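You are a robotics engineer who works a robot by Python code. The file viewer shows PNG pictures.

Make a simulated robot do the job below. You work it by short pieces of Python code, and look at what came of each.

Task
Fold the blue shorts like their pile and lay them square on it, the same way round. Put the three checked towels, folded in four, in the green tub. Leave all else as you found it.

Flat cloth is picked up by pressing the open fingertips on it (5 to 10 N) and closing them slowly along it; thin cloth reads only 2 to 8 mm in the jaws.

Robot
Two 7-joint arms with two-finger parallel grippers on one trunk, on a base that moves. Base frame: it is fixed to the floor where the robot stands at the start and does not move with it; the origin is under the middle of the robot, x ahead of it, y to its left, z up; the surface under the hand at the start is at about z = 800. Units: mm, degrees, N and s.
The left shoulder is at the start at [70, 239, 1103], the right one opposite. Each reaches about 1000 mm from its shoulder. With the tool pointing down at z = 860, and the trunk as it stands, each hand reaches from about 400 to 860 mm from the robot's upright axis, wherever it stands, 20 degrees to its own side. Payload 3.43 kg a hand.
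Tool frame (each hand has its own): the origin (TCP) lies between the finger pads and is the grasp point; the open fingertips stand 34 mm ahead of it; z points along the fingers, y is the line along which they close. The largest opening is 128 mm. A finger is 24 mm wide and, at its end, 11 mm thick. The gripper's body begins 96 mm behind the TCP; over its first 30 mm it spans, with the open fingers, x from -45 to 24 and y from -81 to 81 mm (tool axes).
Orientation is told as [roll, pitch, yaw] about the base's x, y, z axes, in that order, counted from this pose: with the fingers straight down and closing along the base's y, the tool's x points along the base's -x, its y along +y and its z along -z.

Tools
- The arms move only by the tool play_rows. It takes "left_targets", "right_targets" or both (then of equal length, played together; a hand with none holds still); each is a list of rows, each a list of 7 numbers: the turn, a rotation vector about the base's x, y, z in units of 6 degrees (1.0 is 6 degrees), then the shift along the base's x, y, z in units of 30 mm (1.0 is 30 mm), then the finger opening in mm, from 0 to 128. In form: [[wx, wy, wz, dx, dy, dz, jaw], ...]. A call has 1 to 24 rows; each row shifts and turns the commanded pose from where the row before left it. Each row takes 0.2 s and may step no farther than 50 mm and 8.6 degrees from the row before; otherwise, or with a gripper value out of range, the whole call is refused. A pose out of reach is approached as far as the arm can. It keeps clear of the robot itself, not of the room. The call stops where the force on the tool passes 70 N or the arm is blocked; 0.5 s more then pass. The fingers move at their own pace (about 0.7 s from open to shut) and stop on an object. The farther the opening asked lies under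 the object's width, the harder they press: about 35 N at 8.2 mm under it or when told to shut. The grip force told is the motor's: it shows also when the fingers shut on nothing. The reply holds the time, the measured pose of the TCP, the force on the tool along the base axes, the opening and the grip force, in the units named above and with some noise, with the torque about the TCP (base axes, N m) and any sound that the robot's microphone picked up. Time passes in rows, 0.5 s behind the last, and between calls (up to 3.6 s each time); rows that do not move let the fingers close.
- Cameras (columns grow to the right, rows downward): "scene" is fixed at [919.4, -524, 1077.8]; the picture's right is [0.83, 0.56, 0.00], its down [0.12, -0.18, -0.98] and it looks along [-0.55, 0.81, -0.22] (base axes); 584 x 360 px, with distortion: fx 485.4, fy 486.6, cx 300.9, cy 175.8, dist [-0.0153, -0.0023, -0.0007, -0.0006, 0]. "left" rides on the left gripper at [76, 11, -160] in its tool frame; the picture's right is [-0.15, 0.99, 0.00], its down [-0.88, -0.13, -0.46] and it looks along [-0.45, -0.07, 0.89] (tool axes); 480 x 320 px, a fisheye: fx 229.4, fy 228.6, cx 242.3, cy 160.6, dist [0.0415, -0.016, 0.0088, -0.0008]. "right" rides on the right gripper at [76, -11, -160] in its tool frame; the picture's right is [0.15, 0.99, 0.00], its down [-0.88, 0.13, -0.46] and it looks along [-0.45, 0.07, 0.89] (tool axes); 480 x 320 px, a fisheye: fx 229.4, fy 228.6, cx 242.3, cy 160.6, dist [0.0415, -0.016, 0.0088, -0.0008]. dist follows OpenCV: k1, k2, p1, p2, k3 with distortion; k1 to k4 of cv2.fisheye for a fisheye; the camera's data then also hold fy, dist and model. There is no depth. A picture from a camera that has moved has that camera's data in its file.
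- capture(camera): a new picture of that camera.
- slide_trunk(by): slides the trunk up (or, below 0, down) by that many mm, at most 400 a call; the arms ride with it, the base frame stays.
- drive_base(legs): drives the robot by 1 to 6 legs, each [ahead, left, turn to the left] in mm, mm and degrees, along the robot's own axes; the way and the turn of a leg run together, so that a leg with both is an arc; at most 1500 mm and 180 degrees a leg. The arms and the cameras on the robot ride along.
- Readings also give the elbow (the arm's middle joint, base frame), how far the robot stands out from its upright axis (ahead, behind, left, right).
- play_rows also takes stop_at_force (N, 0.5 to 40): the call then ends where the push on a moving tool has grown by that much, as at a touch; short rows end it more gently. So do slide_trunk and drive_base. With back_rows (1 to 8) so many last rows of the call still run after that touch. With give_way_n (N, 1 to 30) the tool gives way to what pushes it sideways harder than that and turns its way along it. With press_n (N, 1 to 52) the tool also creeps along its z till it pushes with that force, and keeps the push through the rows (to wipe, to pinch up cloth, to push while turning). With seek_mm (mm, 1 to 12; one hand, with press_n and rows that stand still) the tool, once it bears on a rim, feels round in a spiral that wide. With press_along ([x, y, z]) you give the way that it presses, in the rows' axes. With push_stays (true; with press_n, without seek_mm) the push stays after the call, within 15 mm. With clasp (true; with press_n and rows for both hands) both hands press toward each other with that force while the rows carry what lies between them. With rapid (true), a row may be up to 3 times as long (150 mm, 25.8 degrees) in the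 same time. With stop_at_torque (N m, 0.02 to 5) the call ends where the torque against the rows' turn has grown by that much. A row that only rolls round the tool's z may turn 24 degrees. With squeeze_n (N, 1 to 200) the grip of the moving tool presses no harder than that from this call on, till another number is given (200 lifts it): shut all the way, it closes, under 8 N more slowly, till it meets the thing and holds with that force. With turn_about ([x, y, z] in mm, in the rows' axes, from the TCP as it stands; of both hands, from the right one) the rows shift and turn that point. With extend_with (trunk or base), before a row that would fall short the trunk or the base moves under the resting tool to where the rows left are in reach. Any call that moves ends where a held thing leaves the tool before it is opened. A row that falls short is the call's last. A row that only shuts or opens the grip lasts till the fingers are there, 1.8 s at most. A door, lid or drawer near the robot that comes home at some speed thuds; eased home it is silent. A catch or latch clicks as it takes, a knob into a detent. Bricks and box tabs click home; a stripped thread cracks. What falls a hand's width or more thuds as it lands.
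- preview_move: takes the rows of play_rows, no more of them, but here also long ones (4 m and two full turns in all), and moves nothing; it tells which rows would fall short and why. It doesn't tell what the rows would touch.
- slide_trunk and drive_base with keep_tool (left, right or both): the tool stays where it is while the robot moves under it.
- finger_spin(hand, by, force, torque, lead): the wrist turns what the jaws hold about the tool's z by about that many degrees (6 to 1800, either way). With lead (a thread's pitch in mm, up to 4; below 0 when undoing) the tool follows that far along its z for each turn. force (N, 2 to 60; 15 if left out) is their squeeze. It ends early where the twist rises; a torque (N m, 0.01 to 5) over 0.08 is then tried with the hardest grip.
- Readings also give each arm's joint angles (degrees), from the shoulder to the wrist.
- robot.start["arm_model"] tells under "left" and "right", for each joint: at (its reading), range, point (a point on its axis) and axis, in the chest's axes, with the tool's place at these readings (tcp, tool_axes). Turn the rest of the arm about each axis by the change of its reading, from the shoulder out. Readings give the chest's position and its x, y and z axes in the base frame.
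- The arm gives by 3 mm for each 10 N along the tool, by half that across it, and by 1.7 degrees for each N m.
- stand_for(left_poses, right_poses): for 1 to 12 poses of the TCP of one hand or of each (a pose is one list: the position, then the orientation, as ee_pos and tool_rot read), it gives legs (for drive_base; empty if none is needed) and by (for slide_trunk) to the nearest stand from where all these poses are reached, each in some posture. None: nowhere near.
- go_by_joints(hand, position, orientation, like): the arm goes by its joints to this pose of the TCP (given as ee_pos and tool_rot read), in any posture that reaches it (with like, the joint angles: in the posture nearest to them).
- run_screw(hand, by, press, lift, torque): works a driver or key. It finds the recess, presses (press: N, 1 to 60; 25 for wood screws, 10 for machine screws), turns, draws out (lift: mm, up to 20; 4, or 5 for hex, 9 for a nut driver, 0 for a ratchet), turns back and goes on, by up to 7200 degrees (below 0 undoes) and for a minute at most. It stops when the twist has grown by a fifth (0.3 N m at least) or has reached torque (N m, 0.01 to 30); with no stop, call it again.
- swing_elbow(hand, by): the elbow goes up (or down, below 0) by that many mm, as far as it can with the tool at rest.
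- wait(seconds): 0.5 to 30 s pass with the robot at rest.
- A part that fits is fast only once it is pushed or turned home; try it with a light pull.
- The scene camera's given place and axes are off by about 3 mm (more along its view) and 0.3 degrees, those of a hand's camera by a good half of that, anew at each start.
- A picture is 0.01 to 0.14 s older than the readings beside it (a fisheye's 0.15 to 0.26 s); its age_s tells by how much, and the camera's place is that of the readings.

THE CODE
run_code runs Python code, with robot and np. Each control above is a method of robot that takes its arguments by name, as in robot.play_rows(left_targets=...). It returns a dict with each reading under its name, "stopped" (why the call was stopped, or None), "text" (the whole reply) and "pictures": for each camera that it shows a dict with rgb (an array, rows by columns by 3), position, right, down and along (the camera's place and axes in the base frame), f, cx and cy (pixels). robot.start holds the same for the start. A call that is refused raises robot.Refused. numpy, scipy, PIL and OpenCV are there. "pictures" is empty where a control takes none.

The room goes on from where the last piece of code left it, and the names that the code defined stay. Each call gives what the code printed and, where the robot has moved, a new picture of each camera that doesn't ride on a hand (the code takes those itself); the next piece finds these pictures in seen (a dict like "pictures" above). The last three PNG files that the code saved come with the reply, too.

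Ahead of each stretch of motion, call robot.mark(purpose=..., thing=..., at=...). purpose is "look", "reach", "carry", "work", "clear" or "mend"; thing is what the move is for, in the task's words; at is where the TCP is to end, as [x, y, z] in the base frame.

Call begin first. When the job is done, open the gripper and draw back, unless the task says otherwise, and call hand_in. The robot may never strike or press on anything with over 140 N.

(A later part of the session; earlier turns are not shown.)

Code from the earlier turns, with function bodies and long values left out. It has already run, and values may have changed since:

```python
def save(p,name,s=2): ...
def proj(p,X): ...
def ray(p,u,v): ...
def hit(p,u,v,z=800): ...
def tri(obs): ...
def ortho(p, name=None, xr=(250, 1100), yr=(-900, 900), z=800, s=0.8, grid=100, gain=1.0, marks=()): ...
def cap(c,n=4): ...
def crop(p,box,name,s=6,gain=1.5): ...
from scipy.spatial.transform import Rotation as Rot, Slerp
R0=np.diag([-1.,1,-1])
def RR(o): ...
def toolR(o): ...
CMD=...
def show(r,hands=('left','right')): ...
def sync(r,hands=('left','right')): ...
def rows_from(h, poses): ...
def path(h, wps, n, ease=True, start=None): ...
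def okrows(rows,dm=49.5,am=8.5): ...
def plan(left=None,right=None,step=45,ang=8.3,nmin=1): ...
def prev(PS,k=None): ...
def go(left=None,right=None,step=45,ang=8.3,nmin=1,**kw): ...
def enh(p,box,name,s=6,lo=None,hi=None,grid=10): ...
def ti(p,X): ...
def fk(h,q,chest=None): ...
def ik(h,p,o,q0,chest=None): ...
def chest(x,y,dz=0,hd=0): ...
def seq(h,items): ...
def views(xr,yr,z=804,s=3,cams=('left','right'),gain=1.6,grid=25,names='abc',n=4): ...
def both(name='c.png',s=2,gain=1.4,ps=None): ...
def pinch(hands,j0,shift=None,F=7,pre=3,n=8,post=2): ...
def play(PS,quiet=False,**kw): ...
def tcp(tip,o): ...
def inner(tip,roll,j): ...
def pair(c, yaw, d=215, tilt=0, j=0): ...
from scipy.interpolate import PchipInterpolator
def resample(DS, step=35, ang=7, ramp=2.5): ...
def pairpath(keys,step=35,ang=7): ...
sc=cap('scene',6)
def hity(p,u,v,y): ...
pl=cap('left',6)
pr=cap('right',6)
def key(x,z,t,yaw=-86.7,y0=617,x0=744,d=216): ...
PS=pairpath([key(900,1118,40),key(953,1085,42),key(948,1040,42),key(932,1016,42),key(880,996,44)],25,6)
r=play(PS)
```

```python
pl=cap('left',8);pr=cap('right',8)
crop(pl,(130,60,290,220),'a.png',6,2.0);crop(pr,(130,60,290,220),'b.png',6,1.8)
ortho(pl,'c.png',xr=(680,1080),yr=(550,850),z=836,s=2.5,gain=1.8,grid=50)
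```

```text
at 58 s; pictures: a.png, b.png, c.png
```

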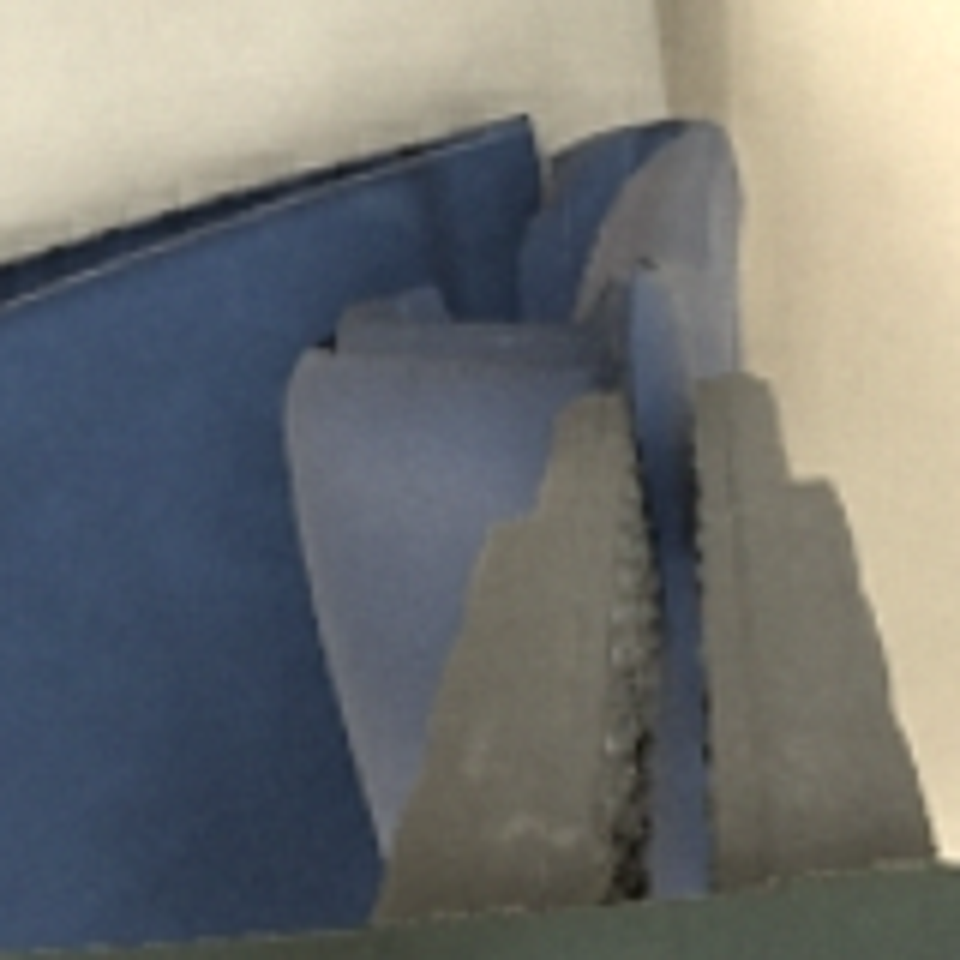

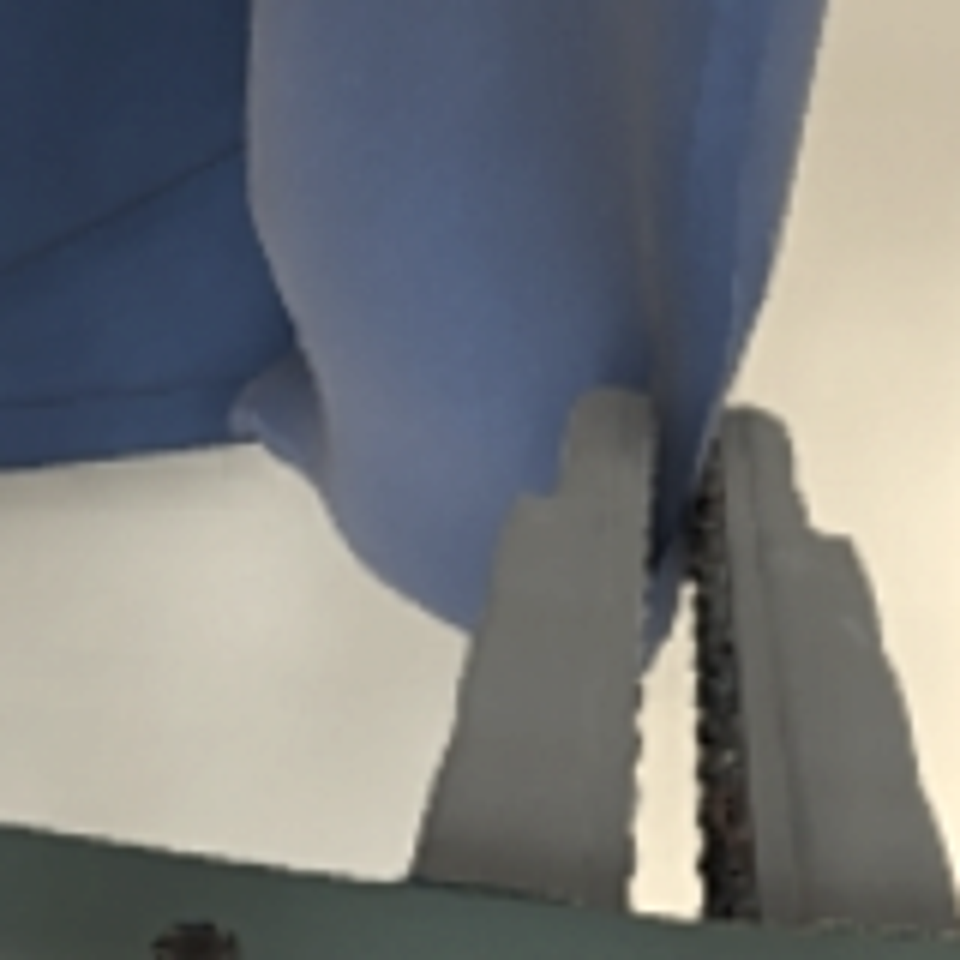

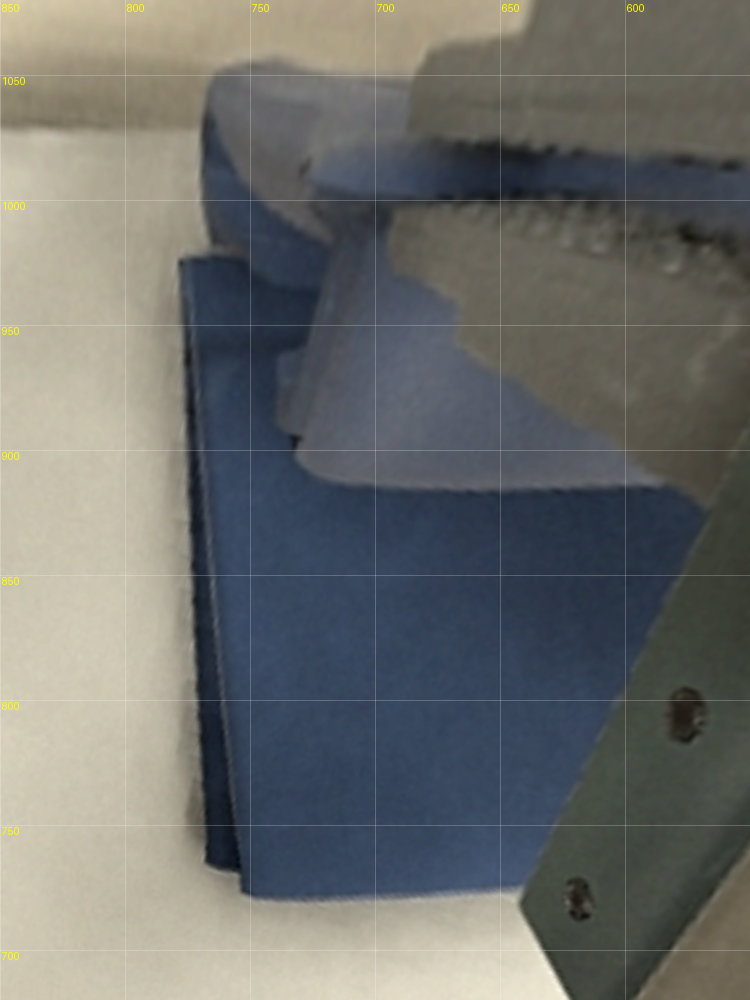

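```python
PS=pairpath([key(820,950,47),key(775,895,50)],22,6);prev(PS)
r=play(PS)
pl=cap('left',4);pr=cap('right',4)
both(ps=(pl,pr));save(cap('scene'),'b.png',2)
ortho(pl,'a.png',xr=(680,1080),yr=(550,850),z=840,s=2.5,gain=1.8,grid=50)
```

```text
every row is in reach
t 60.9 stopped: None
  left [742.7, 725.1, 917.3] [49.4, -0.1, -86.9] F [0.8, 0.6, -0.4] gap 7.8 grip 10.1 q [96.9, 48.7, -104.4, 131.1, 37.0, -79.9, 4.6]
  right [755.7, 508.8, 917.0] [49.9, -0.1, -87.0] F [-0.1, 1.6, 0.0] gap 7.8 grip 14.1 q [98.3, 15.9, -104.9, 116.8, -138.3, 85.6, 15.6]
at 61 s; pictures: scene, c.png, b.png, a.png
```

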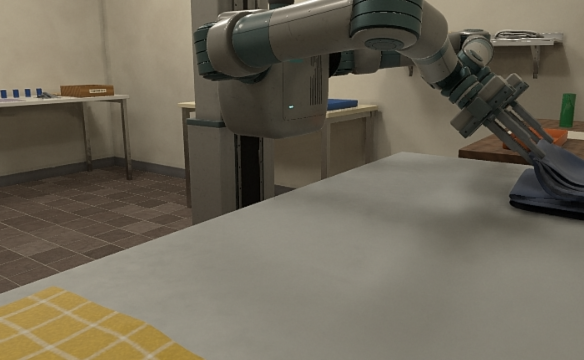

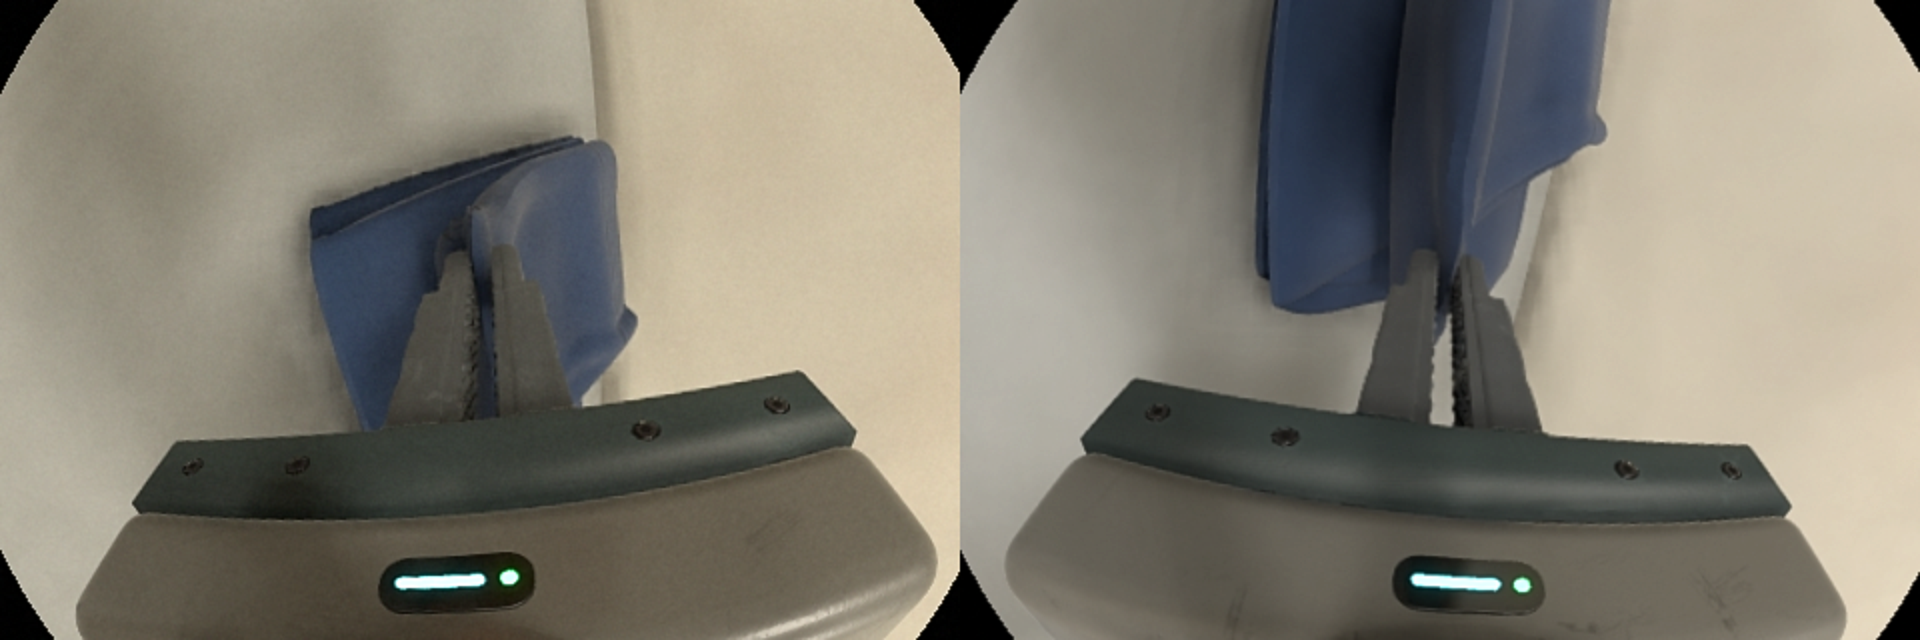

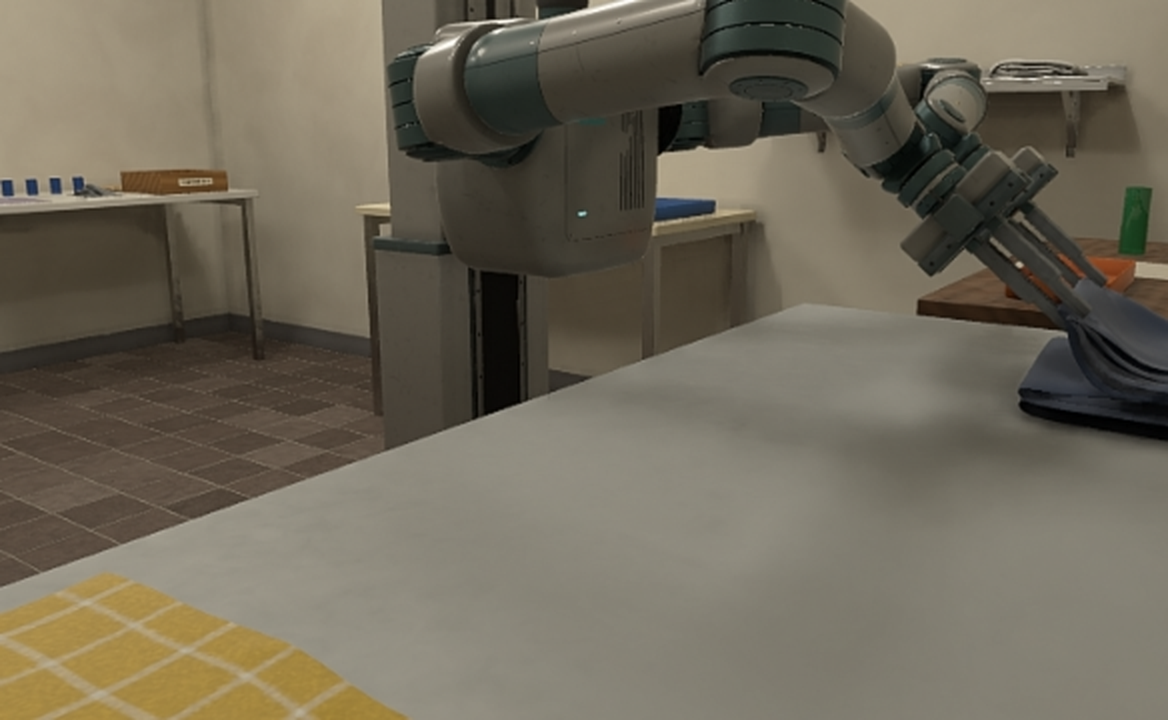

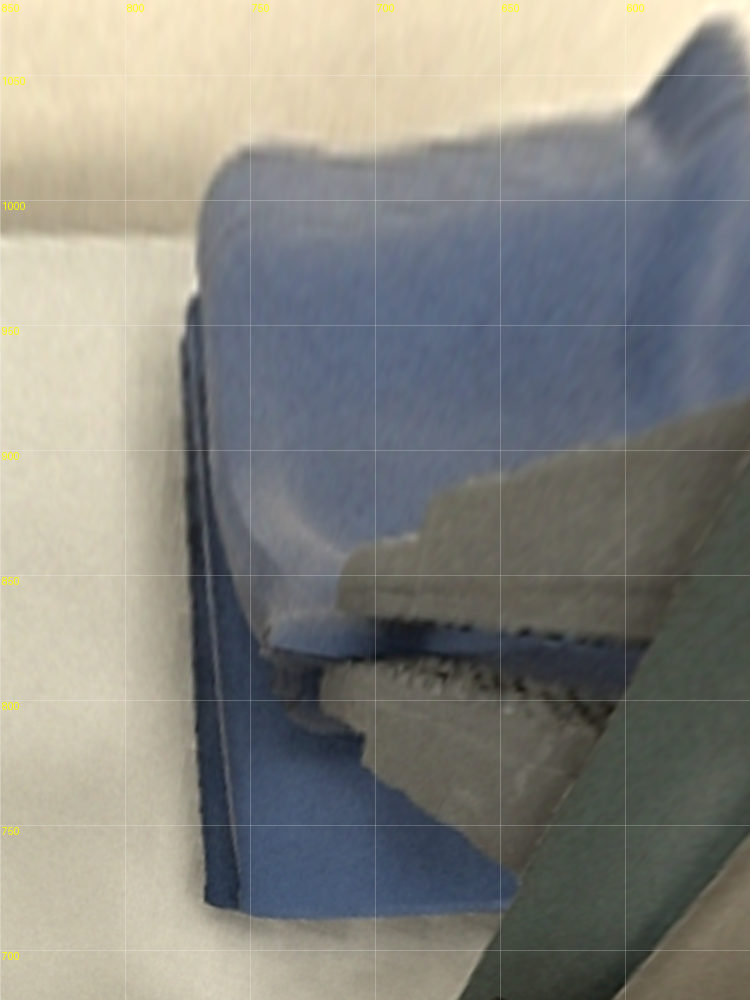

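```python
PS=pairpath([key(744,856,52,y0=619)],14,6);prev(PS)
r=play(PS)
pl=cap('left',4);pr=cap('right',4);sc=cap('scene',6)
both(ps=(pl,pr));crop(sc,(464,120,584,230),'b.png',8,1.7)
```

```text
every row is in reach
t 62.4 stopped: None
  left [711.0, 724.9, 877.4] [52.5, -0.1, -86.4] F [0.9, 1.4, -0.4] gap 7.8 grip 9.9 q [90.6, 48.9, -106.9, 136.5, 25.2, -84.9, 10.7]
  right [723.6, 509.2, 877.6] [52.2, 0.0, -86.3] F [1.0, 1.3, -0.3] gap 7.8 grip 14.2 q [94.1, 14.8, -108.2, 121.8, -146.1, 90.2, 21.3]
at 62 s; pictures: scene, c.png, b.png
```

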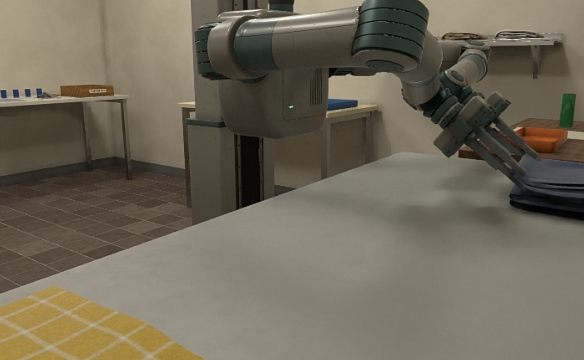

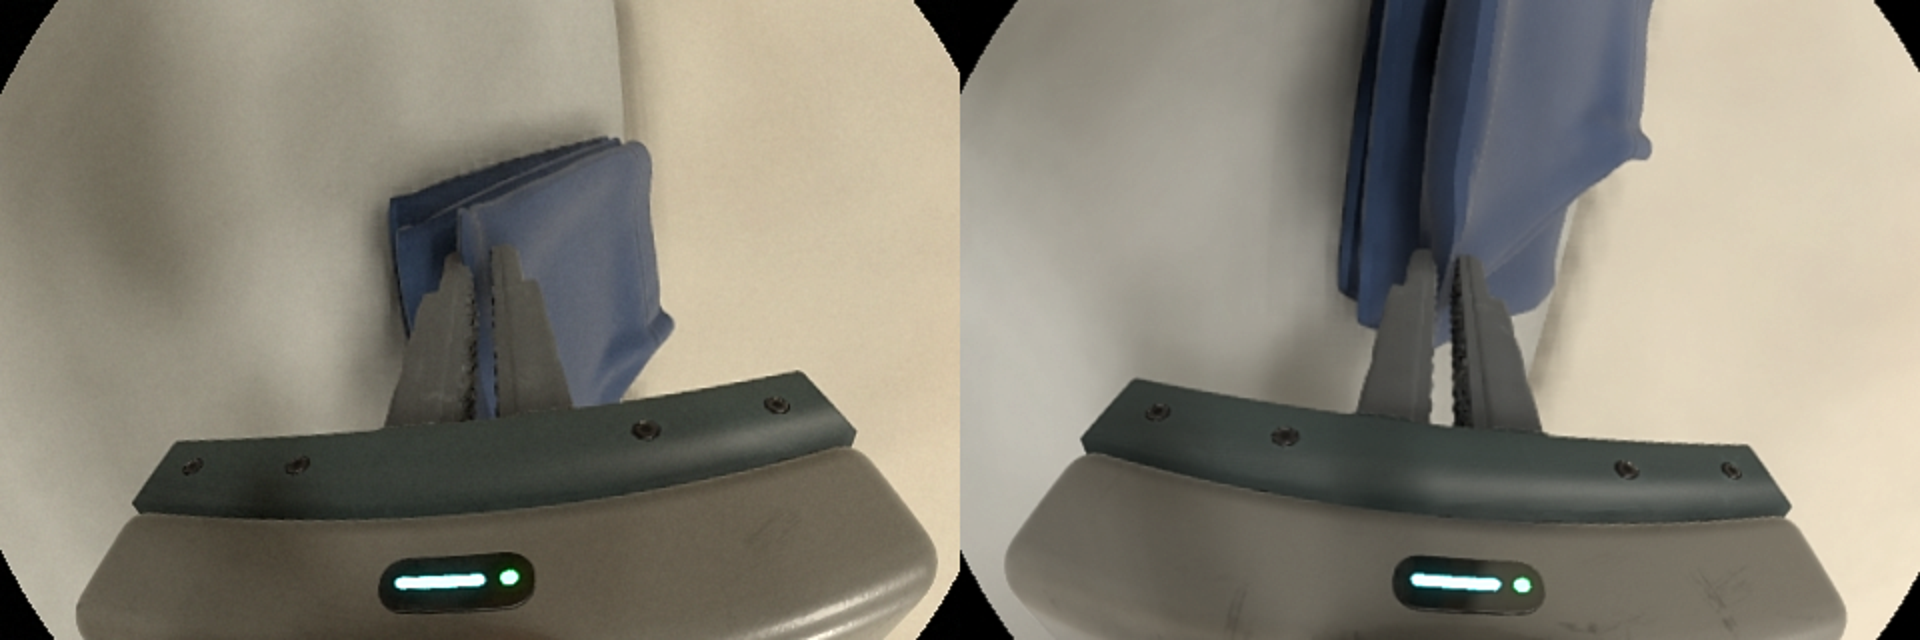

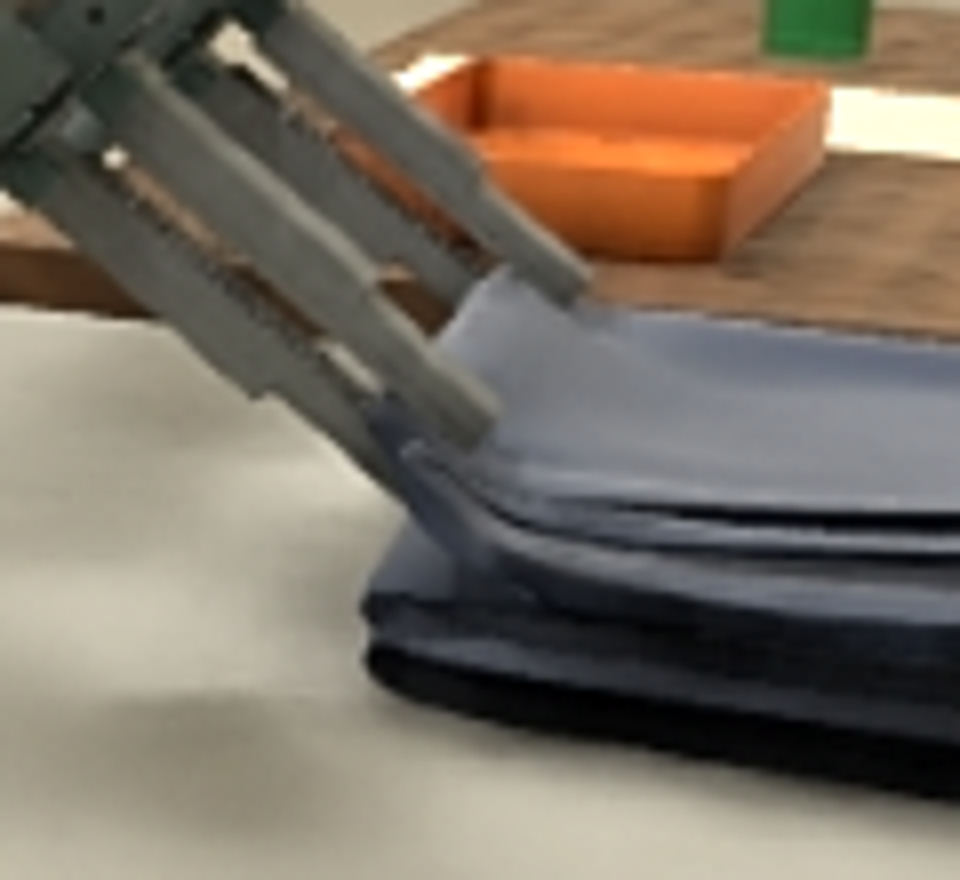

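```python
robot.mark(purpose='clear',thing='blue shorts on their pile',at=[690,640,1040])
L=CMD['left']['p'].copy();Rr=CMD['right']['p'].copy();o=[52,0,-86.5]
r=go(left=[(L+[0,0,2],o,26)],right=[(Rr+[0,0,2],o,26)],nmin=2,quiet=True)
PS=plan(left=[(L+[-34,-2,14],[47,0,-86.5],28),([670,700,950],[25,0,-65],50),([735,650,1040],[0,-12,0],100)],
        right=[(Rr+[-34,-2,14],[47,0,-86.5],28),([660,440,950],[25,0,-65],50),([660,280,1040],[0,-12,0],100)],step=35)
prev(PS);r=play(PS)
pl=cap('left',8);sc=cap('scene',6)
both();crop(sc,(464,120,584,230),'b.png',8,1.7)
ortho(pl,'a.png',xr=(660,1060),yr=(400,850),z=850,s=2.4,gain=1.8,grid=50)
```

```text
every row is in reach
t 67.8 stopped: None
  left [735.6, 650.0, 1040.4] [0.4, -11.7, -0.1] F [-0.3, 0.6, -0.1] gap 100.6 grip 0.1 q [104.7, 33.4, -84.4, 100.9, 93.6, -96.8, 67.7]
  right [660.0, 280.2, 1040.1] [0.3, -11.9, -0.2] F [-0.3, 0.3, -0.1] gap 100.6 grip 0.0 q [115.9, 45.9, -95.8, 116.8, -79.6, 89.2, -109.5]
at 68 s; pictures: scene, c.png, b.png, a.png
```

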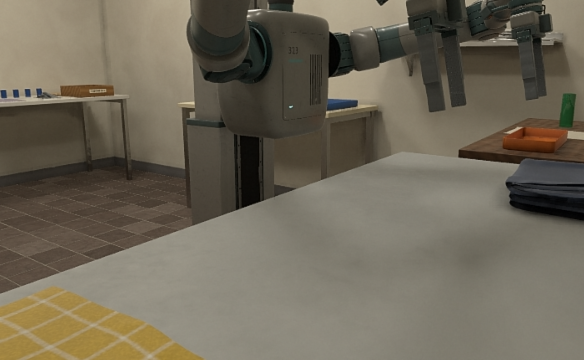

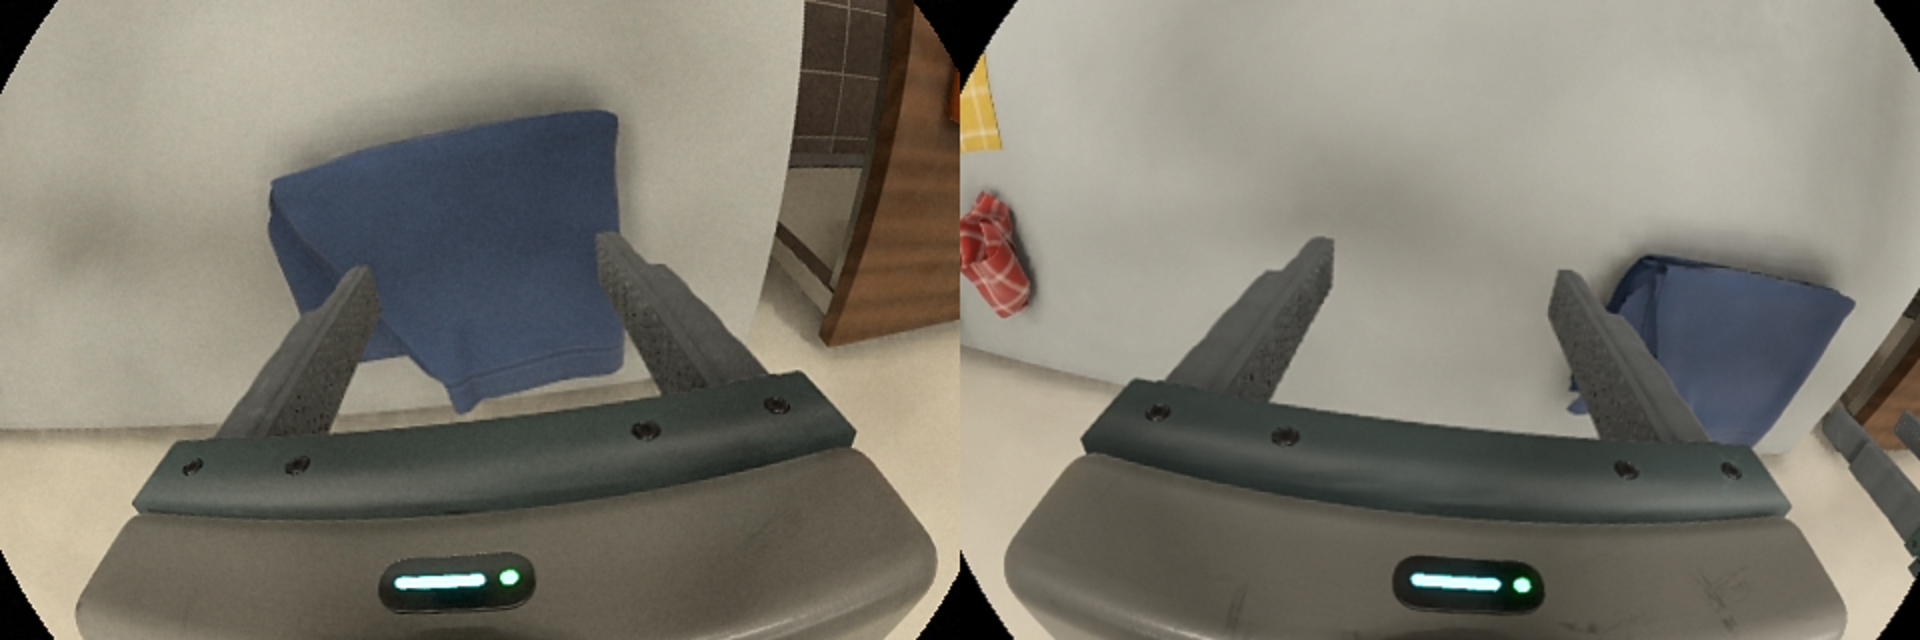

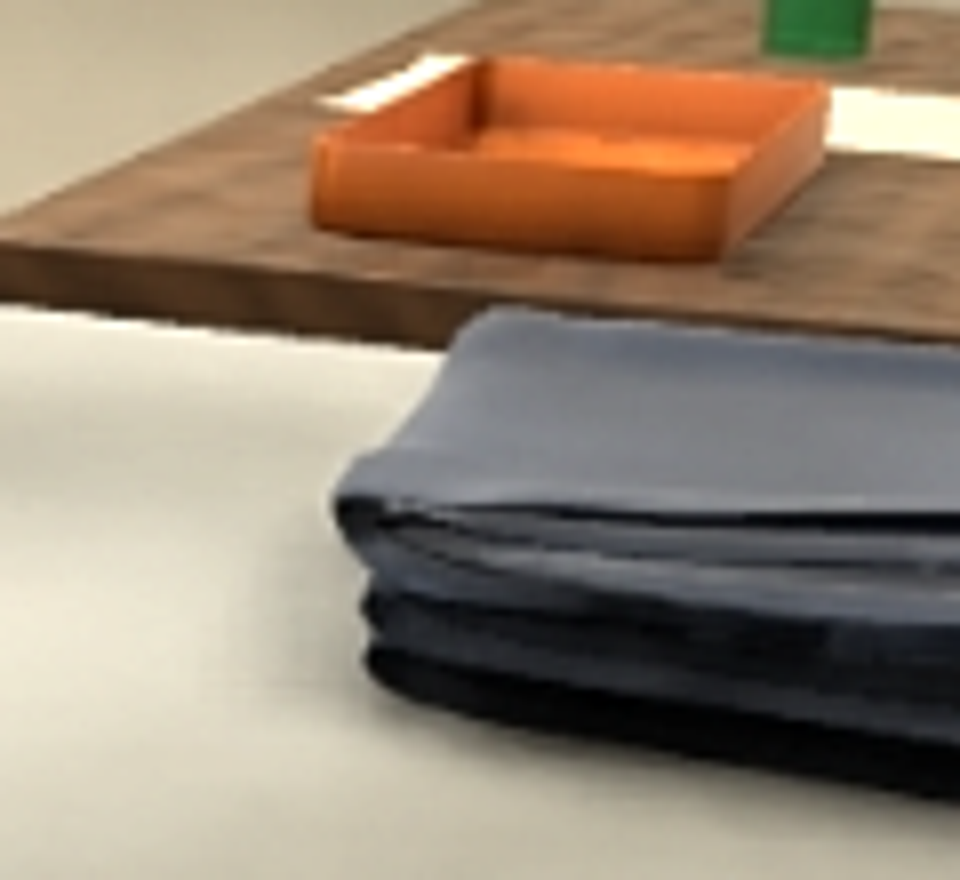

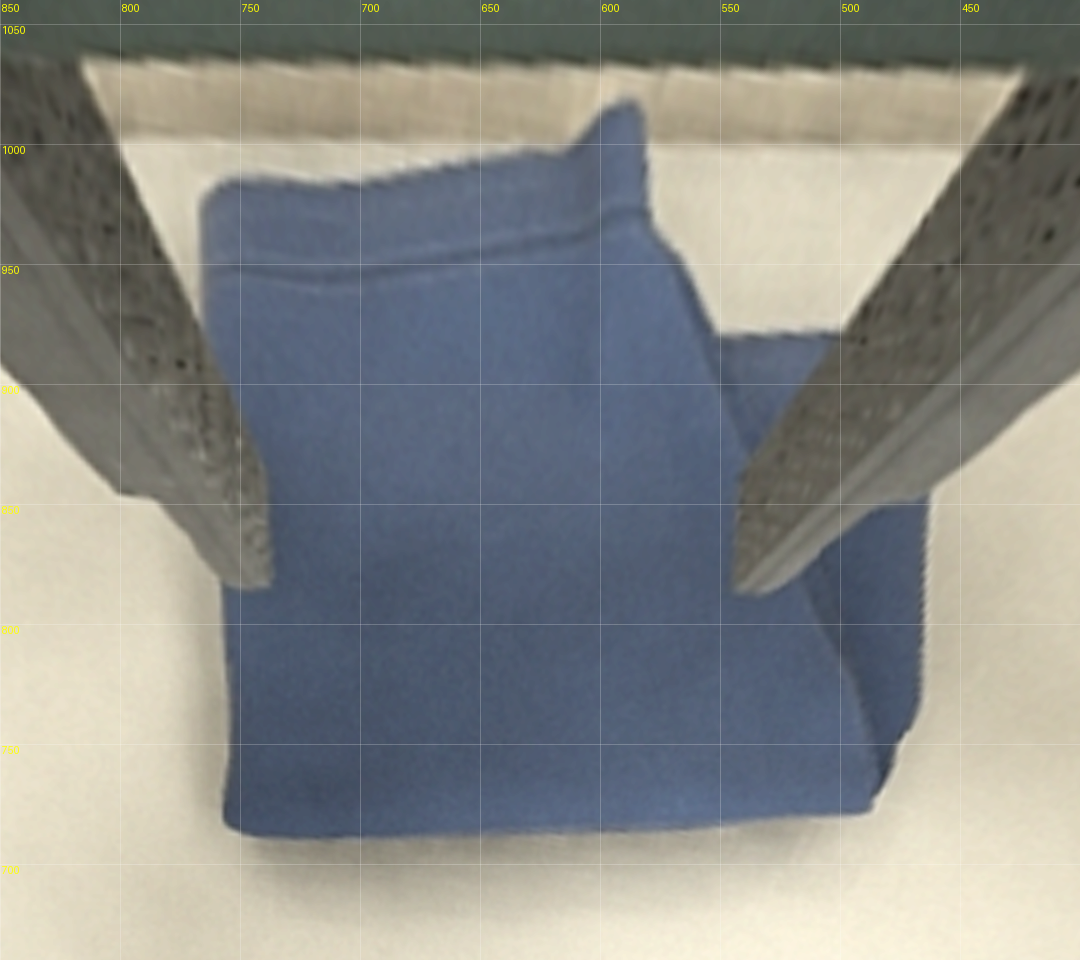

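```python
robot.mark(purpose='reach',thing='yellow checked towel',at=[505,-365,845])
r=robot.drive_base(legs=[[-110,-880,0]]);sync(r);show(r);print(r['robot x, y, heading'],r['stands out'])
pl=cap('left',8);pr=cap('right',8);PT={'left':pl,'right':pr}
both(ps=(pl,pr))
ortho(pl,'a.png',xr=(280,1100),yr=(-1050,-100),z=802,s=1.4,gain=1.4,grid=50)
ortho(pr,'b.png',xr=(280,1100),yr=(-1050,-100),z=802,s=1.4,gain=1.4,grid=50)
```

```text
t 72.8 stopped: None
  left [626.1, -226.0, 1040.0] [0.4, -11.7, 0.1] F [0.3, 0.5, -0.1] gap 100.6 grip 0.1 q [104.7, 33.4, -84.4, 100.9, 93.5, -96.8, 67.8]
  right [551.7, -595.6, 1039.8] [0.3, -11.9, 0.0] F [0.3, 0.2, -0.1] gap 100.6 grip 0.0 q [115.9, 45.9, -95.8, 116.8, -79.6, 89.1, -109.4]
[-5.0, -378.6, 0.2] [650.0, 300.0, 520.0, 600.0]
at 73 s; pictures: scene, c.png, a.png, b.png
```

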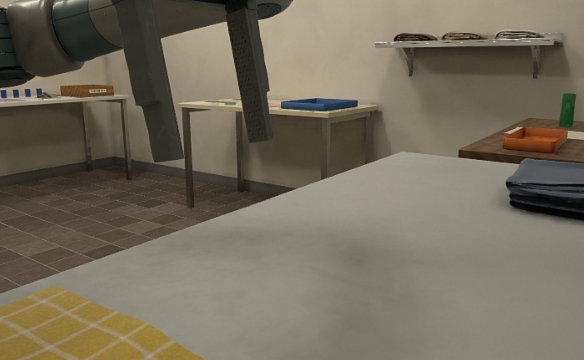

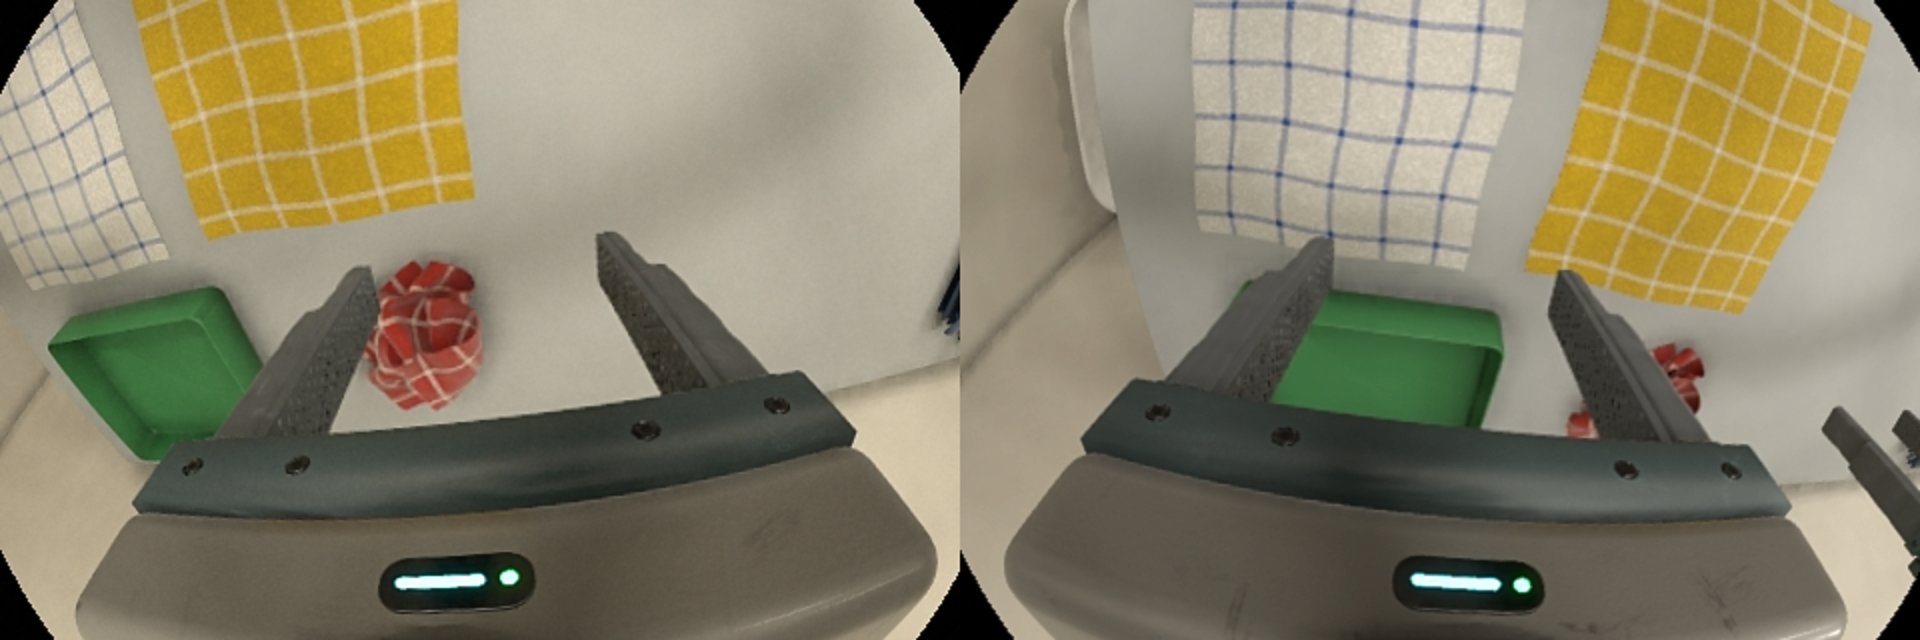

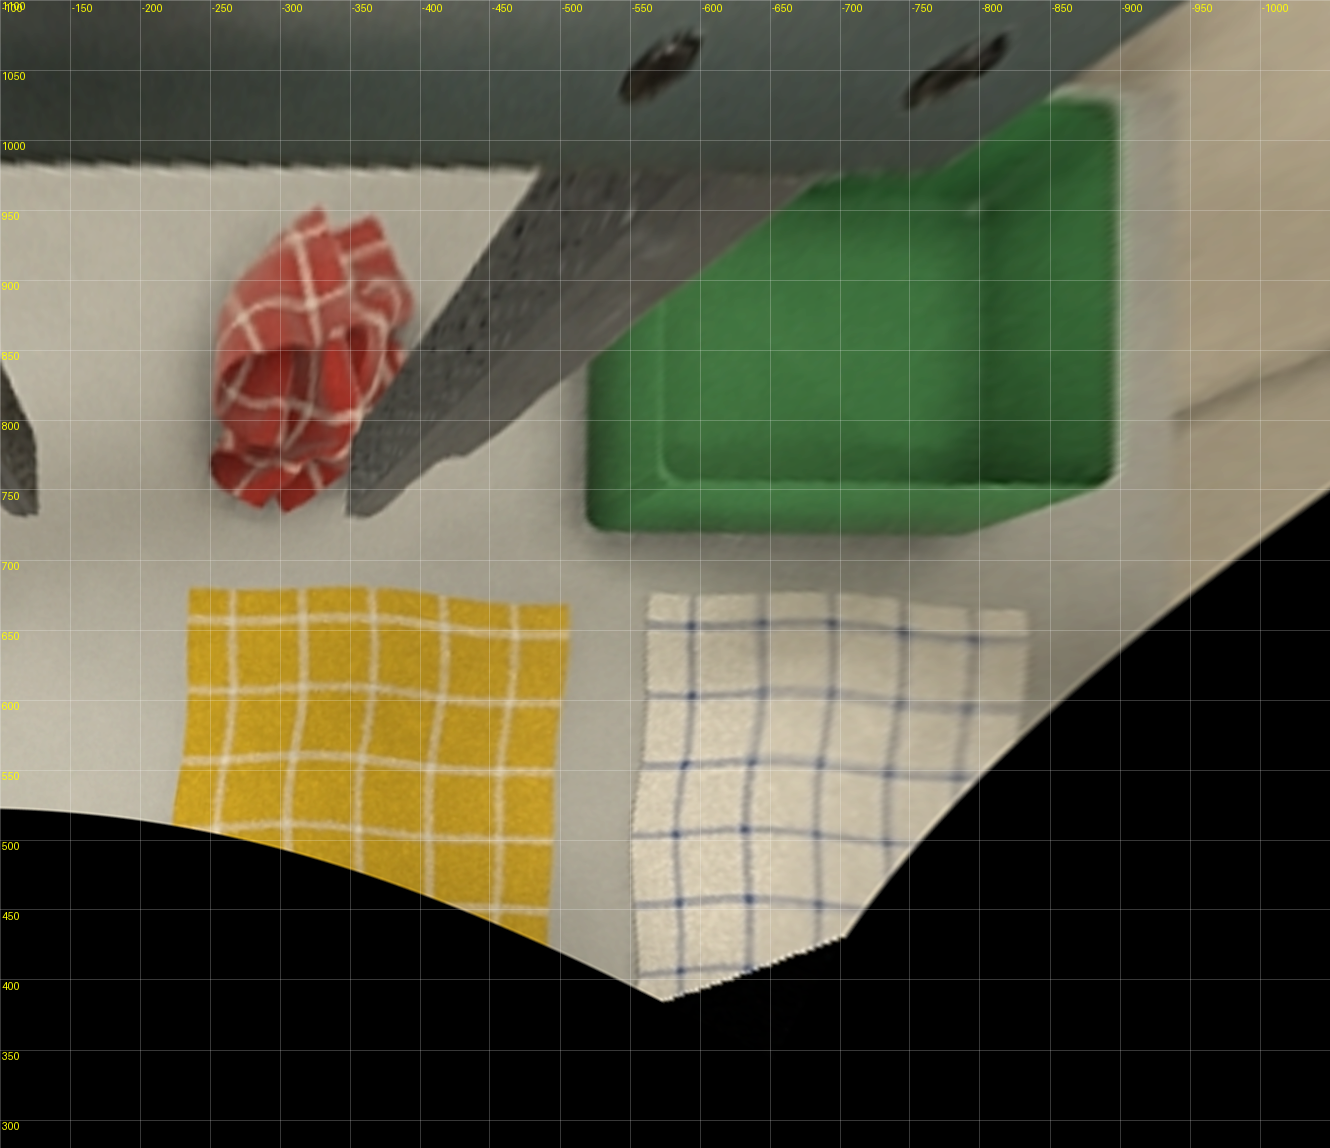

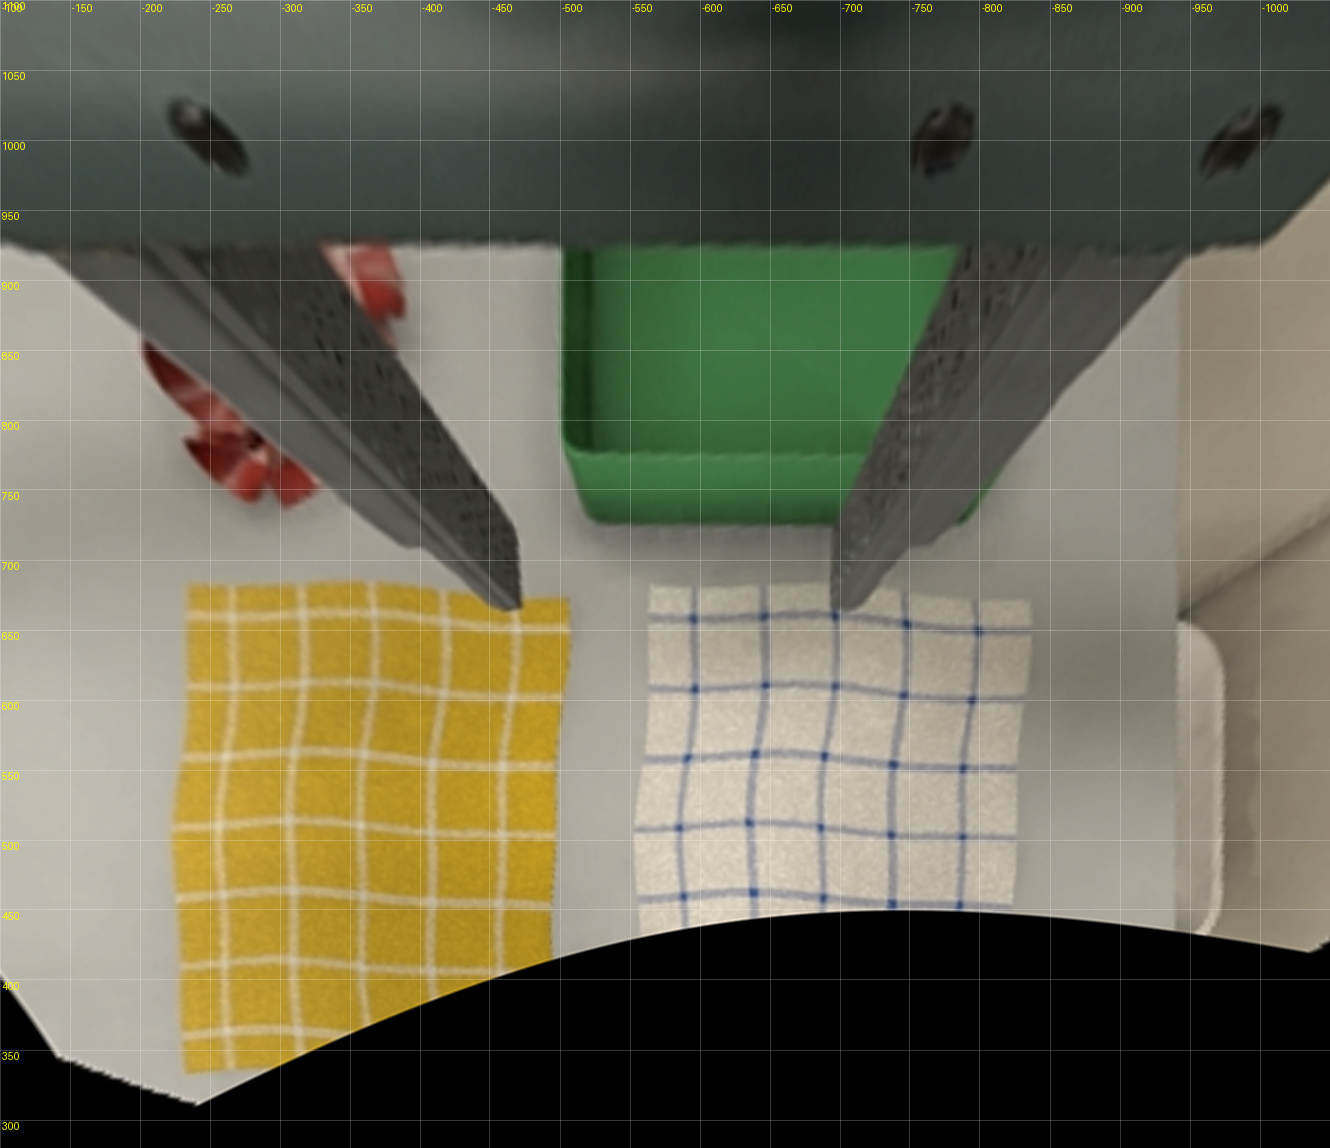

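```python
def pose2(h,k,j):
    # k = tip middle x,y,z, yaw, tilt, distance, lean
    x,y,z,yaw,t,d,lam=k;s=-1 if h=='left' else 1
    u=np.array([np.cos(np.radians(yaw)),np.sin(np.radians(yaw)),0])
    O=Rot.from_euler('z',yaw,degrees=True)*Rot.from_euler('x',t,degrees=True)*Rot.from_euler('y',s*lam,degrees=True)
    tip=np.array([x,y,z])+s*u*d/2
    return (tip-34*(O.as_matrix()@R0)[:,2],O,j)
def tipof(h): return CMD[h]['p']+34*(CMD[h]['o'].as_matrix()@R0)[:,2]
def pp(k0,keys,step=30,ang=7,jaws=None):
    # path through pair keys; the small offset of the present pose from k0 fades out
    K=np.array([k0]+list(keys),float);L=[0]
    for i in range(1,len(K)): L.append(L[-1]+max(np.linalg.norm(K[i,:3]-K[i-1,:3])+abs(K[i,3]-K[i-1,3])*1.9+abs(K[i,5]-K[i-1,5])/2,abs(K[i,4]-K[i-1,4])*4,1))
    L=np.array(L)/L[-1];T=np.linspace(0,1,500);Q=PchipInterpolator(L,K)(T);DS={}
    for h in('left','right'):
        J=np.interp(T,L,[CMD[h]['j']]+list(jaws)) if jaws else np.full(len(T),CMD[h]['j'])
        a=pose2(h,K[0],0);dp=CMD[h]['p']-a[0];dr=(CMD[h]['o']*a[1].inv()).as_rotvec()
        if np.linalg.norm(dp)>8: print('start offset',h,dp.round())
        DS[h]=[]
        for t,q,j in zip(T,Q,J):
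            p_,O,_=pose2(h,q,j);f=max(0,1-t/L[1]);DS[h].append((p_+dp*f,Rot.from_rotvec(dr*f)*O,float(j)))
    return resample(DS,step,ang)
def hov(h,k,j,dz=0,dxy=(0,0)):
    k=list(k);k[2]+=dz;k[0]+=dxy[0];k[1]+=dxy[1];return pose2(h,k,j)
def smooth(W,step=42,ang=8):
    # W: hand -> list of waypoints (p,o,j), the same number for each hand
    DS={};hs=list(W);m=len(W[hs[0]]);L=[0];A={}
    for h in hs: A[h]=[(CMD[h]['p'],CMD[h]['o'],CMD[h]['j'])]+[(np.array(w[0],float),w[1] if isinstance(w[1],Rot) else RR(w[1]),w[2]) for w in W[h]]
    for i in range(1,m+1): L.append(L[-1]+max([1e-2]+[max(np.linalg.norm(A[h][i][0]-A[h][i-1][0])/step,np.degrees((A[h][i][1]*A[h][i-1][1].inv()).magnitude())/ang) for h in hs]))
    L=np.array(L)/L[-1];T=np.linspace(0,1,600)
    for h in hs:
        P_=PchipInterpolator(L,np.array([a[0] for a in A[h]]))(T);O=Slerp(L,Rot.concatenate([a[1] for a in A[h]]))(T);J=np.interp(T,L,[a[2] for a in A[h]])
        DS[h]=[(P_[i],O[i],float(J[i])) for i in range(len(T))]
    return resample(DS,step,ang)
k1=[505,-359,806,-91.5,0,230,0]
PS=smooth({h:[hov(h,k1,50,60),pose2(h,k1,44)] for h in('left','right')})
print(len(PS['left']));prev(PS);r=play(PS)
pl=cap('left');pr=cap('right')
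ortho(pl,'a.png',xr=(300,720),yr=(-520,-180),z=802,s=2,gain=1.3,grid=50,marks=[tipof('left'),tipof('right')])
ortho(pr,'b.png',xr=(300,720),yr=(-560,-220),z=802,s=2,gain=1.3,grid=50,marks=[tipof('left'),tipof('right')])
both(ps=(pl,pr),gain=1.2)
```

```text
15
every row is in reach
t 76.5 stopped: None
  left [507.9, -243.3, 839.6] [-0.2, 0.0, -91.4] F [0.2, -0.1, 0.2] gap 45.8 grip 0.0 q [85.3, 35.9, -88.3, 119.0, 86.1, -90.9, -8.6]
  right [501.9, -473.3, 839.9] [-0.1, -0.4, -91.5] F [0.4, -0.1, 0.2] gap 45.6 grip 0.0 q [103.5, 27.7, -111.3, 118.2, -86.4, 71.7, -0.7]
at 77 s; pictures: scene, a.png, b.png, c.png
```

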